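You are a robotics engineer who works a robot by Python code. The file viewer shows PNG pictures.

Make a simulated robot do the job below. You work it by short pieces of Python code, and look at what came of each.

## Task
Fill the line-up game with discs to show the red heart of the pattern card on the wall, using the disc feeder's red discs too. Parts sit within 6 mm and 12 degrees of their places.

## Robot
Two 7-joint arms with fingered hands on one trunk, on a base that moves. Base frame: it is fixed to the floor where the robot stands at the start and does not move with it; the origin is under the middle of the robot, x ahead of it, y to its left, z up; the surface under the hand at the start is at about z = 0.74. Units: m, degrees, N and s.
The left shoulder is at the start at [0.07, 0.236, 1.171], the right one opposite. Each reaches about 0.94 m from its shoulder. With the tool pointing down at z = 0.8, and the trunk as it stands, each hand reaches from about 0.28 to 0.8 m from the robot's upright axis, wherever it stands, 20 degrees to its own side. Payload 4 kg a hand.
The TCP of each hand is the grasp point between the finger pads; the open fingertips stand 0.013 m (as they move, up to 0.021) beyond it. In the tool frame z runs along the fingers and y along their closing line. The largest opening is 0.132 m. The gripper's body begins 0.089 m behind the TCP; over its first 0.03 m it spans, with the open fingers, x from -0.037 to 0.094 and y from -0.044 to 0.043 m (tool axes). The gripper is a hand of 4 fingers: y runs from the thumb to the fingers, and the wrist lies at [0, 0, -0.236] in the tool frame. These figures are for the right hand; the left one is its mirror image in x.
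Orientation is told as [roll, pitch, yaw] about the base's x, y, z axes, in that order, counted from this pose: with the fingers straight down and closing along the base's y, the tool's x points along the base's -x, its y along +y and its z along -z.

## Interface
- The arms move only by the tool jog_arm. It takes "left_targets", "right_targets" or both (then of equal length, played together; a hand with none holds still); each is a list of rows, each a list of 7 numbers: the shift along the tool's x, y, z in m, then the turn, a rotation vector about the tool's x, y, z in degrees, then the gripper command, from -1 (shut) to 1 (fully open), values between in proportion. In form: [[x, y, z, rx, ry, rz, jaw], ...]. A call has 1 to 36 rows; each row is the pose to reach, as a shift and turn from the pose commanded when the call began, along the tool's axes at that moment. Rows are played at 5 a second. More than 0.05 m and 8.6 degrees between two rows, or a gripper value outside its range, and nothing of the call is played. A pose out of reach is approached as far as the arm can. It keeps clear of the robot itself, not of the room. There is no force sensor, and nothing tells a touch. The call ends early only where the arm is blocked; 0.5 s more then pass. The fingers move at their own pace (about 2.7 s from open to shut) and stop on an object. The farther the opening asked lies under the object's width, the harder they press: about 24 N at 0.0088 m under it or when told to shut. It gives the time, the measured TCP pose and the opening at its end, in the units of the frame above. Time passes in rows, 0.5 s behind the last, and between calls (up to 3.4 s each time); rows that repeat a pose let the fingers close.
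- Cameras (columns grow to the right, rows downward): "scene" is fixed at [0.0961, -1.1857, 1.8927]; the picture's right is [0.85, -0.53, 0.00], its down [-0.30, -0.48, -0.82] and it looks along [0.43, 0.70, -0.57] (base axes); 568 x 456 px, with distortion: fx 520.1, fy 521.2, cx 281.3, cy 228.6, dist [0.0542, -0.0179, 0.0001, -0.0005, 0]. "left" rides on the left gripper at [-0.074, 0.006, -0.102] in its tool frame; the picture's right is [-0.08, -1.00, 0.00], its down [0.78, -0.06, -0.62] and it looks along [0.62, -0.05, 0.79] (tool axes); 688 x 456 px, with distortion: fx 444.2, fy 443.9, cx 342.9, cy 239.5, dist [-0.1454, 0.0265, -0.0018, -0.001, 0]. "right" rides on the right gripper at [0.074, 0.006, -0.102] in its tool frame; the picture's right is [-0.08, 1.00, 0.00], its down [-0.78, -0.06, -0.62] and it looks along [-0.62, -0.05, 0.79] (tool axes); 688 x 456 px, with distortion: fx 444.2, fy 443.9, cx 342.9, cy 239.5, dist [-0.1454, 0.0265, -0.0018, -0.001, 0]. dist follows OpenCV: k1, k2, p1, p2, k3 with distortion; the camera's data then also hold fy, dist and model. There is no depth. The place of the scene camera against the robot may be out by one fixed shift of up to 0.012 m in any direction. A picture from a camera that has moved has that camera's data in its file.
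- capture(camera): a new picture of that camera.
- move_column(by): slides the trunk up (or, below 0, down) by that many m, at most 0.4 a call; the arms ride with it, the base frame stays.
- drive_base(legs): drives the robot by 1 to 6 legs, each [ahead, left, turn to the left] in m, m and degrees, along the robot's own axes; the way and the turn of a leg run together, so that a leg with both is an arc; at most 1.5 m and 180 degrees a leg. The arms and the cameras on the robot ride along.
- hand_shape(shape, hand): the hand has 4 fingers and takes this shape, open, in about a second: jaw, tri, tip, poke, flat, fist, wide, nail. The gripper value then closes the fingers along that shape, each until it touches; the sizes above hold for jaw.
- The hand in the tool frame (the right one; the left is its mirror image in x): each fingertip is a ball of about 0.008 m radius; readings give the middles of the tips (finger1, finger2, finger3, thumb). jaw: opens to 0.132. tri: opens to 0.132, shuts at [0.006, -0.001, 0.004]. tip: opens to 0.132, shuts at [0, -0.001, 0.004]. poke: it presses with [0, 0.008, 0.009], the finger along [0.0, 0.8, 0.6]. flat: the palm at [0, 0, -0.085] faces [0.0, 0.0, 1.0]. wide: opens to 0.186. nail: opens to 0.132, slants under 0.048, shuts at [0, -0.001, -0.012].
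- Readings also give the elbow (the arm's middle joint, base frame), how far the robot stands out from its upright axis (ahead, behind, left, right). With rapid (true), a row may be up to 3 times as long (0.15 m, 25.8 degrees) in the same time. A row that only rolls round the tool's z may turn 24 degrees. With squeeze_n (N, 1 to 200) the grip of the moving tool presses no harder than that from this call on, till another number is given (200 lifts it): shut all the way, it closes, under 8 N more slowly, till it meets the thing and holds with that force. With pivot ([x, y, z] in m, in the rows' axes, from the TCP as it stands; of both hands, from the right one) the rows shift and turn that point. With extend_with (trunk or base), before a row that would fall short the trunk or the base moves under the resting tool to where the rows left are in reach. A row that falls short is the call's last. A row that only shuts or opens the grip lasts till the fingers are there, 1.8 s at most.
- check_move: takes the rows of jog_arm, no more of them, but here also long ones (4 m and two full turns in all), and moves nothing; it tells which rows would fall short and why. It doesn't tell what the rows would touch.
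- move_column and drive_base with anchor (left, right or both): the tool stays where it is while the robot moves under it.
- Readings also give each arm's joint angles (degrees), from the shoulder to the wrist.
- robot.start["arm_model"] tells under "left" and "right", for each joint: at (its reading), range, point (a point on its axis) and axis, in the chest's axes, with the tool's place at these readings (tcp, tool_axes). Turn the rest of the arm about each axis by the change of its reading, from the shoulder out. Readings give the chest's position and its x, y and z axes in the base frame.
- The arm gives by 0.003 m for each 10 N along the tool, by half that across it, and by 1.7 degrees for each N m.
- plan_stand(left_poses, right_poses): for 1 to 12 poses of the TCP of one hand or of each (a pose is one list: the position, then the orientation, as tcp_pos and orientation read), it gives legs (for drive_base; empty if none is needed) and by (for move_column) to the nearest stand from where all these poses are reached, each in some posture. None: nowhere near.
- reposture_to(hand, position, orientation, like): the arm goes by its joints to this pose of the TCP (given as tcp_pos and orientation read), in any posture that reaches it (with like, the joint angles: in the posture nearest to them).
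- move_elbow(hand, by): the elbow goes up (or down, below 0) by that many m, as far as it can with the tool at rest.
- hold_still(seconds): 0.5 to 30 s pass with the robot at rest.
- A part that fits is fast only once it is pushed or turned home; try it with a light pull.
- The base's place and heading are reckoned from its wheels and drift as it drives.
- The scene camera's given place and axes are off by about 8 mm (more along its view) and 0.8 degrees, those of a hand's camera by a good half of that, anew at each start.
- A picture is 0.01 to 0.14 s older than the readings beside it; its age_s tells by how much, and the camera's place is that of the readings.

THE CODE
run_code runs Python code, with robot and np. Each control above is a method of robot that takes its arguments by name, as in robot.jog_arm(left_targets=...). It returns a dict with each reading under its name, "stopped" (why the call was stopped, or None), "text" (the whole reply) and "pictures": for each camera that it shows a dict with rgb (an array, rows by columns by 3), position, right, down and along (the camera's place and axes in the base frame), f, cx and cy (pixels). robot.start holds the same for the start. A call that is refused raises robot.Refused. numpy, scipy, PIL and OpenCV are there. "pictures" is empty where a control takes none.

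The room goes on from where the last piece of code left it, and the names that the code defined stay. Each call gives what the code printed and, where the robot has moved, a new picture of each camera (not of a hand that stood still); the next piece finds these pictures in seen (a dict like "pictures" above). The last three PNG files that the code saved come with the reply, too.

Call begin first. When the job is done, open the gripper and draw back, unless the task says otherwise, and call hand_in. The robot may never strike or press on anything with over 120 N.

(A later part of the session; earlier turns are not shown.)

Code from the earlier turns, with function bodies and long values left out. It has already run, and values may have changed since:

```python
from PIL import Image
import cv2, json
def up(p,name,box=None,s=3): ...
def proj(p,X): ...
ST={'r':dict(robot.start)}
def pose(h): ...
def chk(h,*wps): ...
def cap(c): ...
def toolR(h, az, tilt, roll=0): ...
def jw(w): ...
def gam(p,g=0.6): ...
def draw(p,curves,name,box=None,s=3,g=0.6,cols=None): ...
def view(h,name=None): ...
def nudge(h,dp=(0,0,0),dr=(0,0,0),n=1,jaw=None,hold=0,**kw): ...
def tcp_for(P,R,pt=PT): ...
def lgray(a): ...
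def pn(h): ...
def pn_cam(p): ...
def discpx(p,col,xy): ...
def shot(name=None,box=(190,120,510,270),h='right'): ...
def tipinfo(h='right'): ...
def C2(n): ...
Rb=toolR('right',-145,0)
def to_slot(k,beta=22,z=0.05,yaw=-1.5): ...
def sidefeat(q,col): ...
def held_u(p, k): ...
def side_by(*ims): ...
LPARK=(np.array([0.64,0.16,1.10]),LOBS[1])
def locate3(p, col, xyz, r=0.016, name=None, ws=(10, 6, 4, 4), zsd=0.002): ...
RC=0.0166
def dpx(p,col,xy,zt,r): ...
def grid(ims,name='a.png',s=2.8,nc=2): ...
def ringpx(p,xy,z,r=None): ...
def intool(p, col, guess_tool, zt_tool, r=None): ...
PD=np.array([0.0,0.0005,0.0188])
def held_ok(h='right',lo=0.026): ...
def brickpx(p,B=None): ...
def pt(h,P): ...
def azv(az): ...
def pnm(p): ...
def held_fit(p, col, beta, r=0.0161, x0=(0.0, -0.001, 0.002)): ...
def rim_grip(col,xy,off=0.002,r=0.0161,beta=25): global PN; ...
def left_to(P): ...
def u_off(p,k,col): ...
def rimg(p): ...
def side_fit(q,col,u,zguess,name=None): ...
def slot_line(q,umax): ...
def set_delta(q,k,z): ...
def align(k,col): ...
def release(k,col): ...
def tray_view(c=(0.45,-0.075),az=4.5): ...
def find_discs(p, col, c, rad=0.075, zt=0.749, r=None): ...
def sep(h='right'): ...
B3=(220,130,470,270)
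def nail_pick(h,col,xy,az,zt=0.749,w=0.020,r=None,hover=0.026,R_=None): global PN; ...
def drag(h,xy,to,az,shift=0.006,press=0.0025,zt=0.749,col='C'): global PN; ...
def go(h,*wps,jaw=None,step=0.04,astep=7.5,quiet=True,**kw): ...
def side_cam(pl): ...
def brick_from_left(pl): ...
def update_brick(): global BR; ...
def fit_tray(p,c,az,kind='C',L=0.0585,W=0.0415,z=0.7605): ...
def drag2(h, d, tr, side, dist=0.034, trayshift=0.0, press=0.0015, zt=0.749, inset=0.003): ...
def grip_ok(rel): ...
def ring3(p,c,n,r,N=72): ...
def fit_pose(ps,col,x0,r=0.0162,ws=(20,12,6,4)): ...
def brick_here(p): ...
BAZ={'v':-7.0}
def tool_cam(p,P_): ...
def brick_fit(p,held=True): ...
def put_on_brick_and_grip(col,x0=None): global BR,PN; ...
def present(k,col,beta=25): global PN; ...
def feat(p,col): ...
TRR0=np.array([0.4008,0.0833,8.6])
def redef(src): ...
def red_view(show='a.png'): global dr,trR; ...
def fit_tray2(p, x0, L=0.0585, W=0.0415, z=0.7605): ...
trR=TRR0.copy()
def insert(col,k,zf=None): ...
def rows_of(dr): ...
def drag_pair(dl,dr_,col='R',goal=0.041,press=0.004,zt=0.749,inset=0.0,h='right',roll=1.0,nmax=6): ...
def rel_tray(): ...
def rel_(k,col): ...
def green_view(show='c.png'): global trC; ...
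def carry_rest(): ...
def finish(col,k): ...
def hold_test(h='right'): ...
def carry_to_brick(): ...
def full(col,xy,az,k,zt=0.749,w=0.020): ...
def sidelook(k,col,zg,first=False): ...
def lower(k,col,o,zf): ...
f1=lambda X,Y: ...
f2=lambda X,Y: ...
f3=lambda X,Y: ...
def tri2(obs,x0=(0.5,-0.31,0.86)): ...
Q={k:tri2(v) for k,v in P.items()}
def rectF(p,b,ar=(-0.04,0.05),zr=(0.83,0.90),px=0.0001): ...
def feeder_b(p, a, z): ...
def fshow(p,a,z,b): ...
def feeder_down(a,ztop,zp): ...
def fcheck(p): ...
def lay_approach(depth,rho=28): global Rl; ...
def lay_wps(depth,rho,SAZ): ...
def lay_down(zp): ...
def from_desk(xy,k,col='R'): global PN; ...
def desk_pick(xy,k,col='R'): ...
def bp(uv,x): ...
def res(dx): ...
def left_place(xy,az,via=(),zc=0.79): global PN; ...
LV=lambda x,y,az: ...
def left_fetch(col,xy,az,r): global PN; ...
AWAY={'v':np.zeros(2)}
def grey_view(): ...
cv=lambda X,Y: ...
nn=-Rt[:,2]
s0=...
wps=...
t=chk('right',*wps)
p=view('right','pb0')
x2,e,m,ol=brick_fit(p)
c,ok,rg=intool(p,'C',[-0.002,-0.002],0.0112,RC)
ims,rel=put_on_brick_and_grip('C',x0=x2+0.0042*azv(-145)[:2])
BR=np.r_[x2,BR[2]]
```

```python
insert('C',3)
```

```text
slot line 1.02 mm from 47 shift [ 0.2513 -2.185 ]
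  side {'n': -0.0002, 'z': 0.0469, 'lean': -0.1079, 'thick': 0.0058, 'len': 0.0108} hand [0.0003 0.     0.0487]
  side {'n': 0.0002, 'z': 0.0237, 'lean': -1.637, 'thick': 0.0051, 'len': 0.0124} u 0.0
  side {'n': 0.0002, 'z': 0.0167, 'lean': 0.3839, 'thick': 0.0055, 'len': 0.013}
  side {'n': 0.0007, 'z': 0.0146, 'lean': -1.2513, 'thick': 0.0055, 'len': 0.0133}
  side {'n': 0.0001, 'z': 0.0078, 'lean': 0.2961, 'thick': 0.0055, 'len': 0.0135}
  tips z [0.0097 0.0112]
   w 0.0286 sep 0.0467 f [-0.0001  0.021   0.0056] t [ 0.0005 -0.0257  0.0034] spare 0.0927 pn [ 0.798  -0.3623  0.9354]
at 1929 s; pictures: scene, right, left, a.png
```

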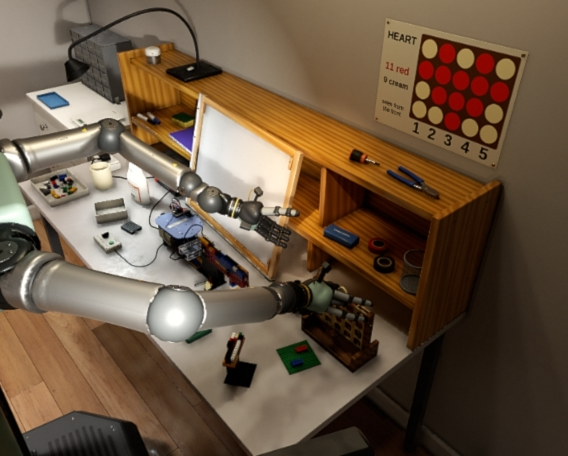

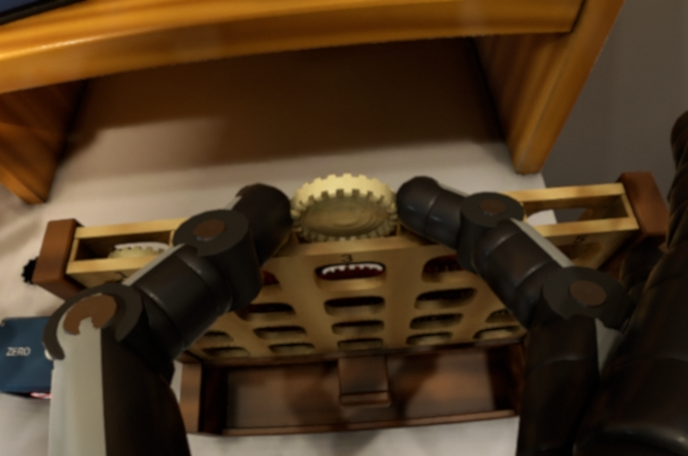

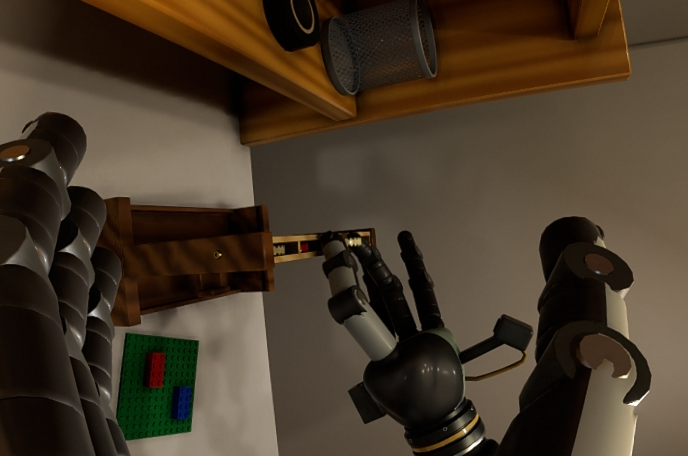

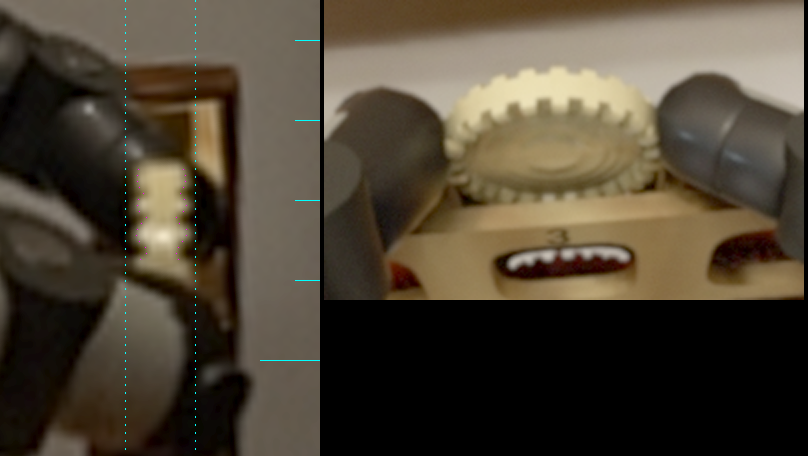

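```python
rel_(3,'C')
dc=grey_view(); assert len(dc)==1
u=azv(trR[2]+90)[:2]; assert abs((dc[0]-trR[:2])@u)<0.02
AWAY['v']=azv(8)[:2]*0.010
full('C',dc[0],8,5)
```

```text
colour left between the fingers 0.29
  placed {1: ['C', 'C', 'R', 'C'], 2: ['C', 'R', 'R', 'R'], 3: ['R', 'R', 'R', 'C'], 4: ['C', 'R', 'R', 'R'], 5: ['C', 'C', 'R']}
  brick shift [ 6.8 -0.7] turn -1.7
  tray [0.3975 0.0745 8.6485] discs []
  cream [array([0.3797, 0.0614])] [array([-0.0195, -0.0102])] tray shift [-0.0033 -0.0088  0.0485]
  landed [0.3796 0.063  0.7483] [0.3813 0.0629 0.7487] disc in tool [-0.     -0.0013] True sep 0.0371
  sep closed 0.0307 lifted 0.0307
  hold test 0.0307 0.0307
  sep 0.0307  0.0307   w 0.0129 sep 0.0307 f [0.     0.0204 0.005 ] t [-0.0002 -0.0103  0.0037] spare 0.0941 pn [ 0.6893 -0.3376  0.7808]
  brick [ 0.6863 -0.3377] 0.2 19 err [-0.0006 -0.002  -0.011 ]
  brick [ 0.6863 -0.3377] nan 0 err [-0.0007 -0.001  -0.0019]
  on brick, off by [ 0.1 -0.1]
  disc [ 0.6871 -0.3392  0.7615] 0.89 err [-0.0008 -0.0005 -0.011 ] px [342.5938 186.8135] 107.5
  disc [ 0.6873 -0.3383  0.761 ] 0.99 err [ 0.0012  0.0009 -0.0006] px [344.1912 221.0055] 109.7
   w 0.0274 sep 0.0458 f [0.0006 0.0225 0.0061] t [ 0.0005 -0.0233  0.0031] spare 0.0951 pn [ 0.6848 -0.3391  0.7674]
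  in hand [-0.0051 -0.0011 -0.0014] 0.71
  slot line 0.9 mm from 54 shift [ 0.4827 -3.4854]
  side {'n': -0.0001, 'z': 0.0482, 'lean': -1.7578, 'thick': 0.006, 'len': 0.009} hand [0.0732 0.0018 0.052 ]
  side {'n': 0.0003, 'z': 0.0231, 'lean': -0.7583, 'thick': 0.0058, 'len': 0.0093} u 0.0004
  side {'n': 0.0005, 'z': 0.0191, 'lean': -2.8077, 'thick': 0.0058, 'len': 0.009}
  side {'n': 0.0, 'z': 0.0189, 'lean': -1.5906, 'thick': 0.0058, 'len': 0.0093}
  side {'n': 0.0002, 'z': 0.0142, 'lean': -2.5529, 'thick': 0.0056, 'len': 0.0106}
  side {'n': -0.0007, 'z': 0.0083, 'lean': -2.382, 'thick': 0.0059, 'len': 0.0113}
  tips z [0.0097 0.01  ]
   w 0.0262 sep 0.046 f [0.0002 0.0218 0.0057] t [-0.0002 -0.0242  0.0043] spare 0.0951 pn [ 0.8083 -0.4354  0.9352]
at 1998 s; pictures: scene, right, b.png, c.png, a.png
```

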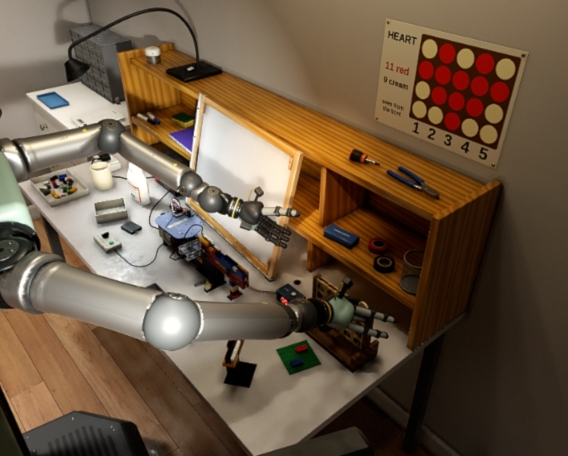

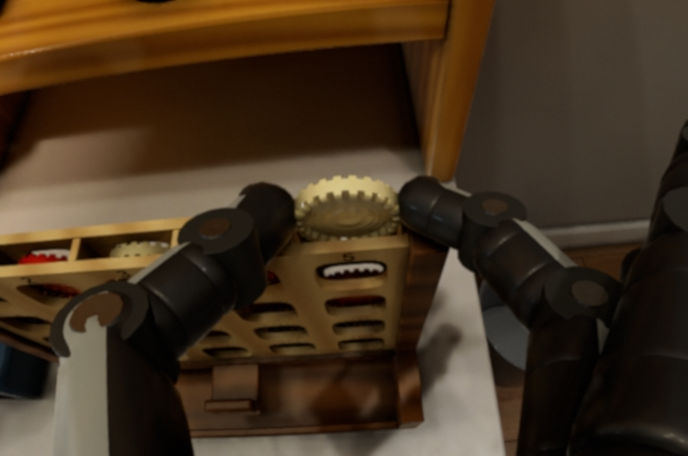

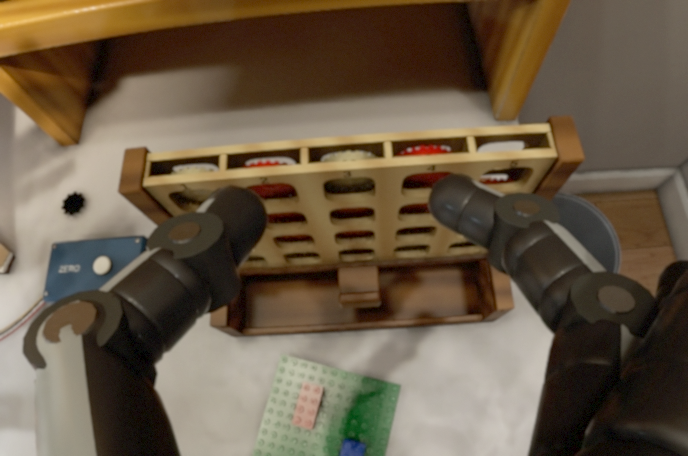

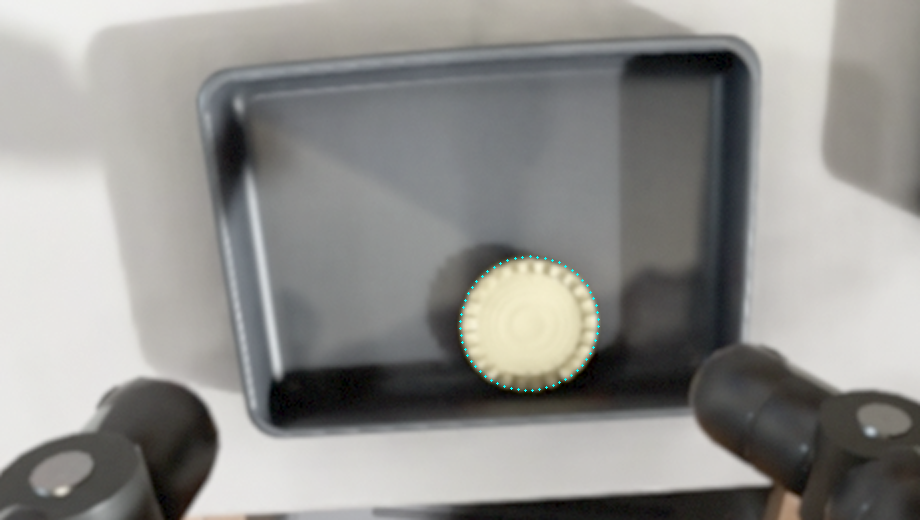

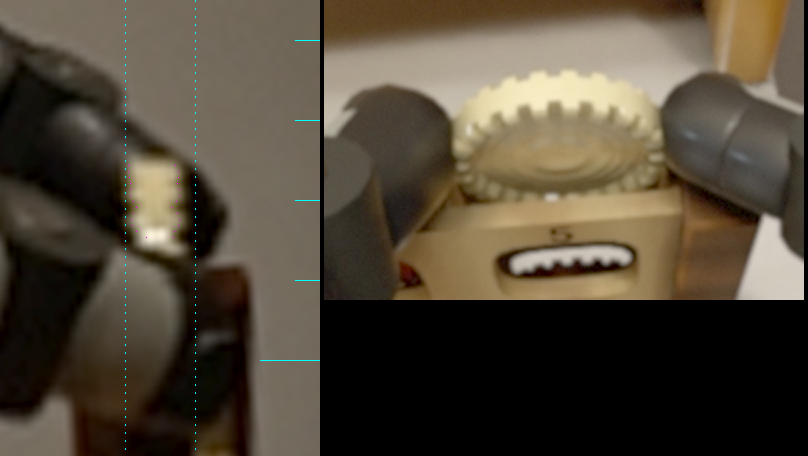

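```python
rel_(5,'C'); left_to(LPARK); PN=np.array([0.0,-0.001,0.0045])
ok=None
for az,tl in ((-171,-35),(-160,-35),(-150,-30),(-145,-25)):
    Rv=toolR('right',az,tl); wps=[([0.69,-0.38,1.0],toolR('right',-25,30)),([0.67,-0.36,0.97],toolR('right',-80,-5))]; w2=[([0.675,-0.375,0.93],toolR('right',-135,-20)),([0.68,-0.385,0.885],Rv)]
    t=chk('right',*wps,*w2); print(az,t.split('\n')[0][:150])
    if t.startswith('every'): ok=True; break
assert ok
go('right',*wps,step=0.03,jaw=jw(0.125),squeeze_n=12); go('right',*w2,step=0.025); nudge('right',hold=3)
p=view('right','final1'); Image.fromarray(cv2.resize(gam(p,0.5)[::-1,::-1],None,fx=2,fy=2,interpolation=cv2.INTER_CUBIC)).save('a.png')
```

```text
colour left between the fingers 0.28
  placed {1: ['C', 'C', 'R', 'C'], 2: ['C', 'R', 'R', 'R'], 3: ['R', 'R', 'R', 'C'], 4: ['C', 'R', 'R', 'R'], 5: ['C', 'C', 'R', 'C']}
  brick shift [ 8.1 -2.1] turn -2.7
-171 every row is in reach
at 2014 s; pictures: scene, right, left, b.png, a.png
```

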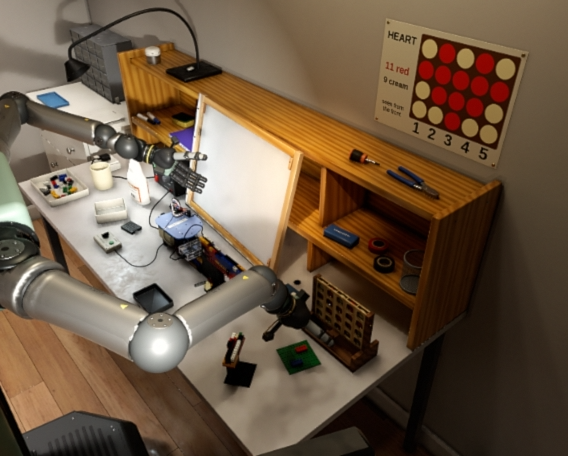

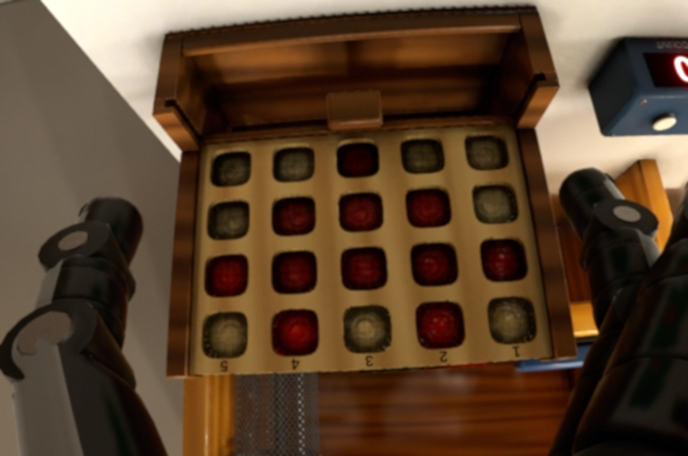

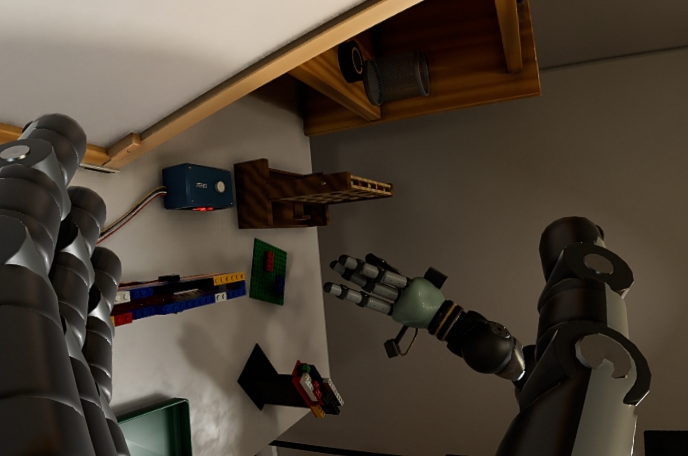

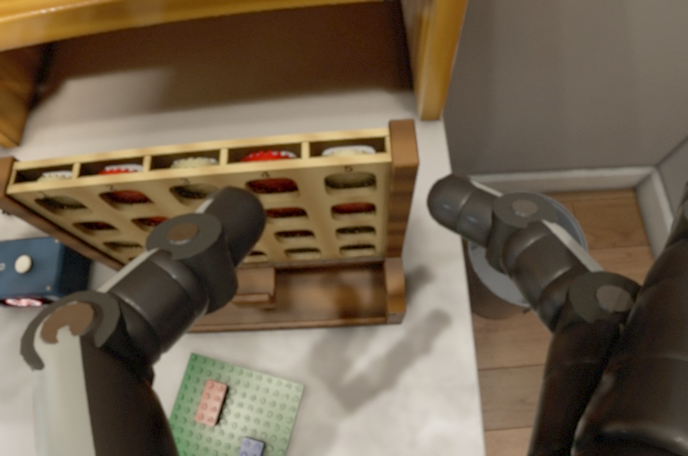

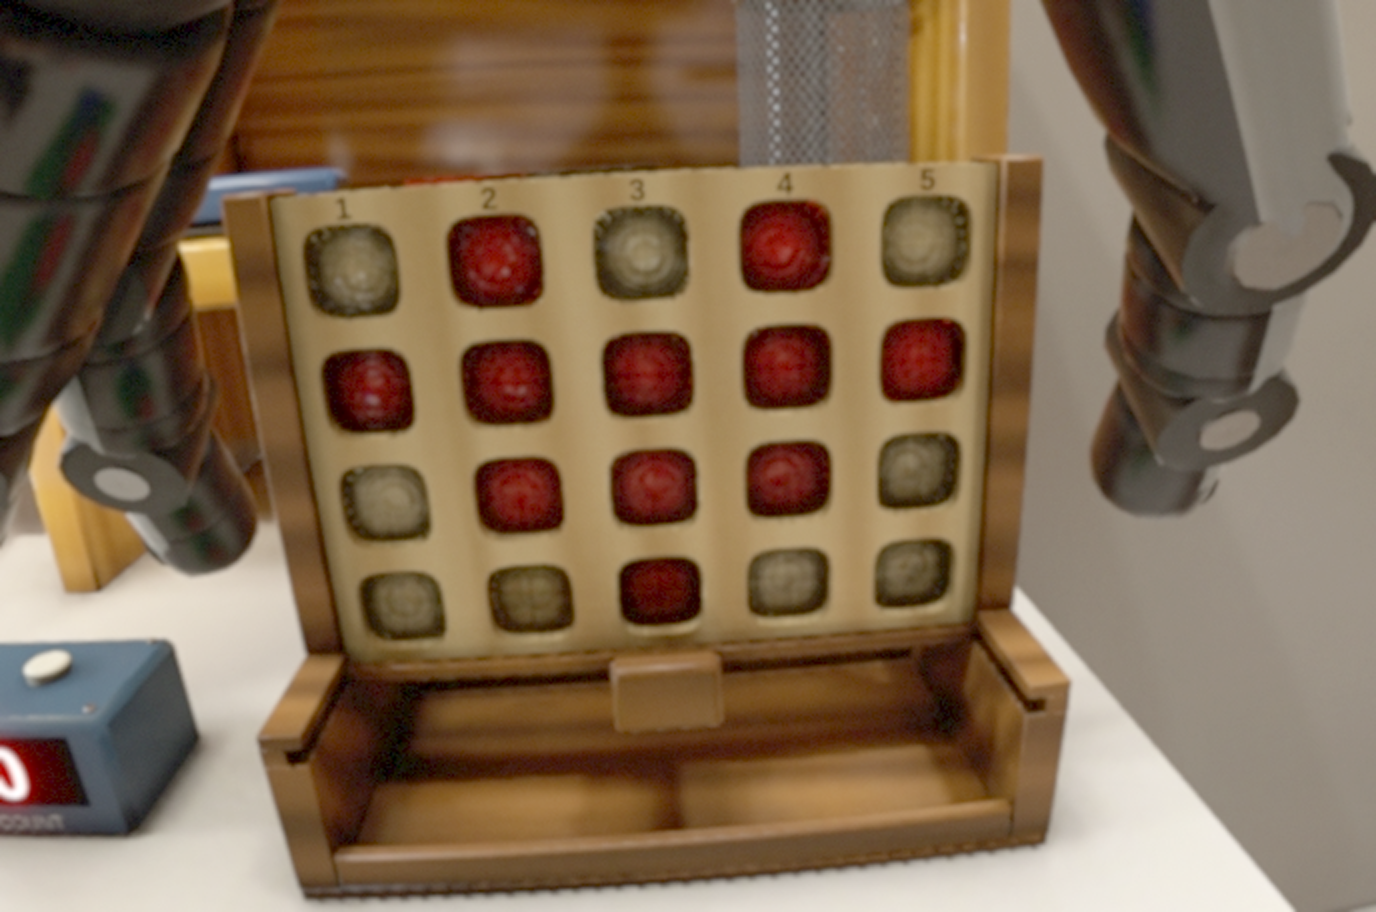

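```python
print(robot.start['right_tcp_pos'],robot.start['left_tcp_pos'],robot.start['right_orientation'],robot.start['left_orientation'])
wps=[([0.67,-0.375,0.935],toolR('right',-135,-20)),([0.65,-0.36,0.98],toolR('right',-80,-5))]; w2=[([0.56,-0.34,1.02],toolR('right',-30,15)),([0.44,-0.32,1.02],toolR('right',0,15))]
t=chk('right',*wps,*w2); assert t.startswith('every'),t
go('right',*wps,step=0.03,jaw=1.0); go('right',*w2,step=0.03)
wps=[([0.50,0.24,1.06],toolR('left',-40,40)),([0.42,0.27,1.02],toolR('left',0,15))]; t=chk('left',*wps); assert t.startswith('every'),t
go('left',*wps,step=0.035,jaw=1.0); robot.hold_still(seconds=2)
sc=cap('scene'); s0=robot.start['pictures']['scene']
up(np.vstack([gam(s0,0.7)[130:420,10:420],gam(sc,0.7)[130:420,10:420]]),'a.png',None,2.6)
print(ST['r']['right_width'],ST['r']['left_width'],pose('right')[0],pose('left')[0])
```

```text
[0.4569, -0.1603, 1.0902] [0.5648, 0.2999, 1.1245] [0.0, 0.0, -0.1] [-0.1, -0.1, -0.1]
0.1322 0.1319 [ 0.4396 -0.3212  1.0176] [0.4181 0.2721 1.0227]
at 2027 s; pictures: scene, right, left, a.png
```

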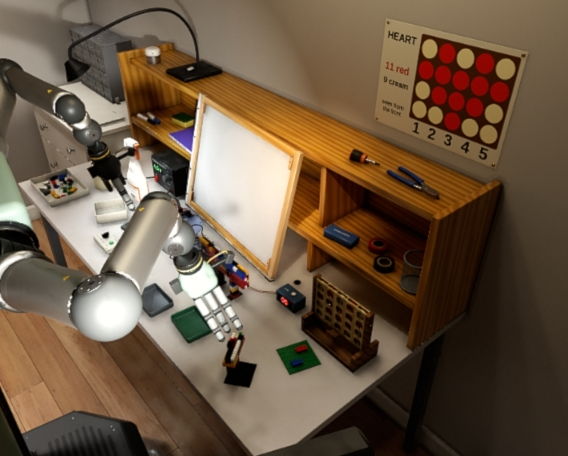

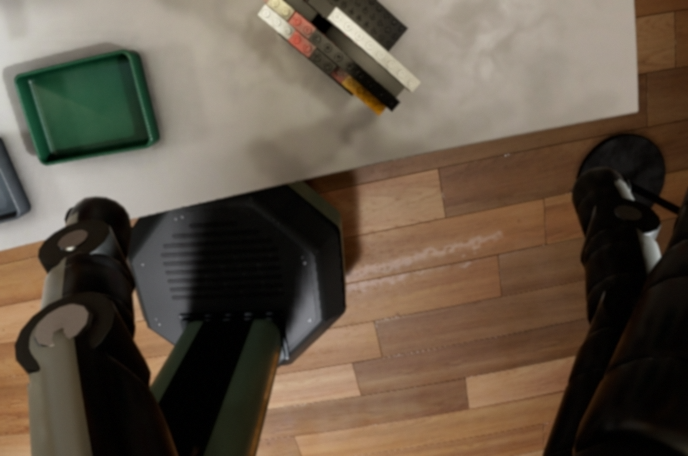

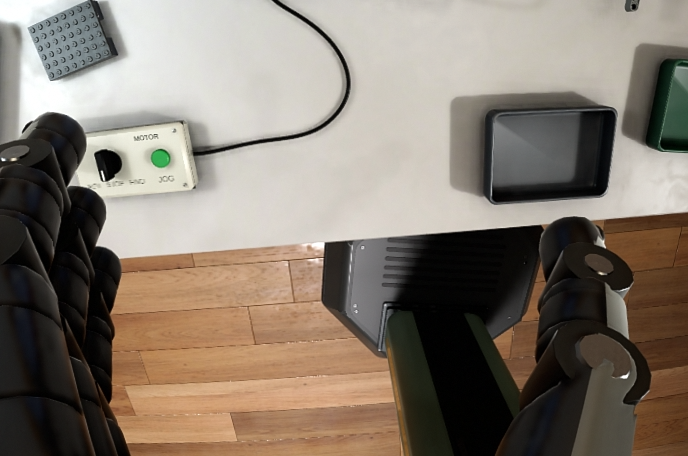

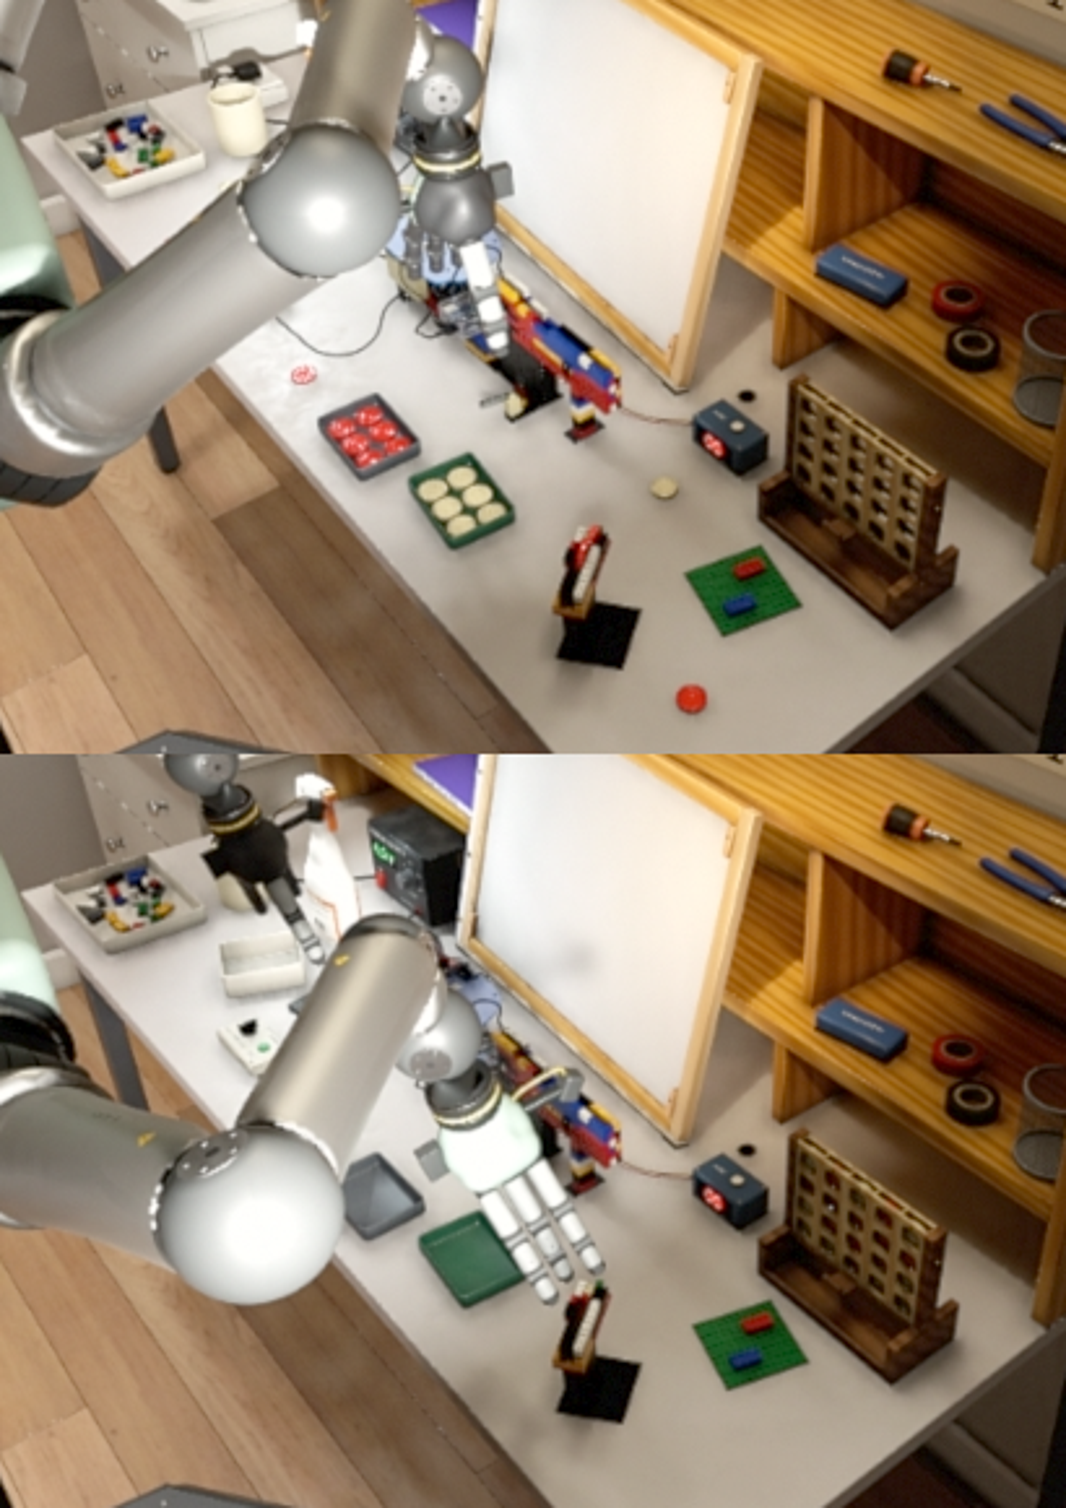

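```python
p=view('right'); t_,ol=fit_tray2(p,np.array([0.456,-0.085,6.])); print('green',t_,np.linalg.norm(t_[:2]-[0.4536,-0.0747]))
print('grey',trR,np.linalg.norm(trR[:2]-TRR0[:2]),'brick',BR,np.linalg.norm(BR[:2]-[0.6812,-0.333]))
draw(p,[ol,proj(p,np.array([Q[k][0] for k in Q]))],'a.png',(0,0,460,240),2)
```

```text
green [ 0.4615 -0.087   3.9616] 0.014632071495004142
grey [0.3975 0.0745 8.6485] 0.009435383798021217 brick [ 0.6893 -0.3351  0.7535] 0.008379676724890041
at 2027 s; pictures: a.png
```

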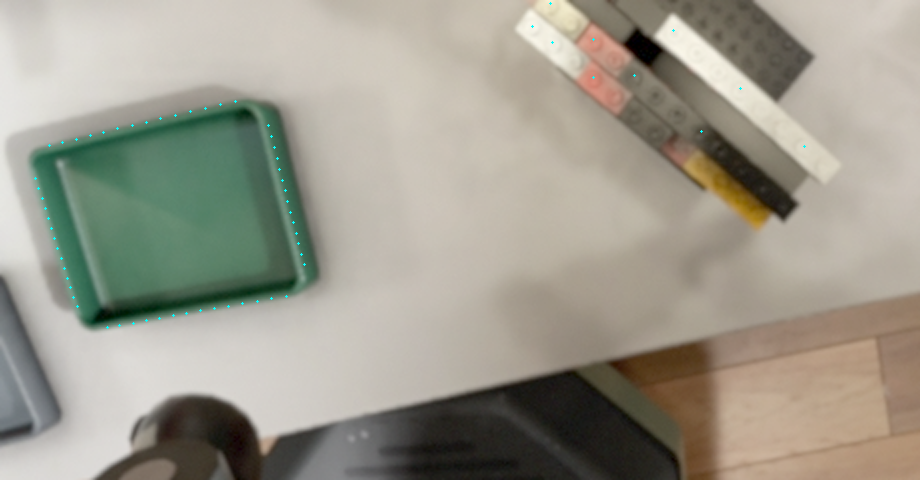

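Request:
hand_in()

```text
Handed in.
```

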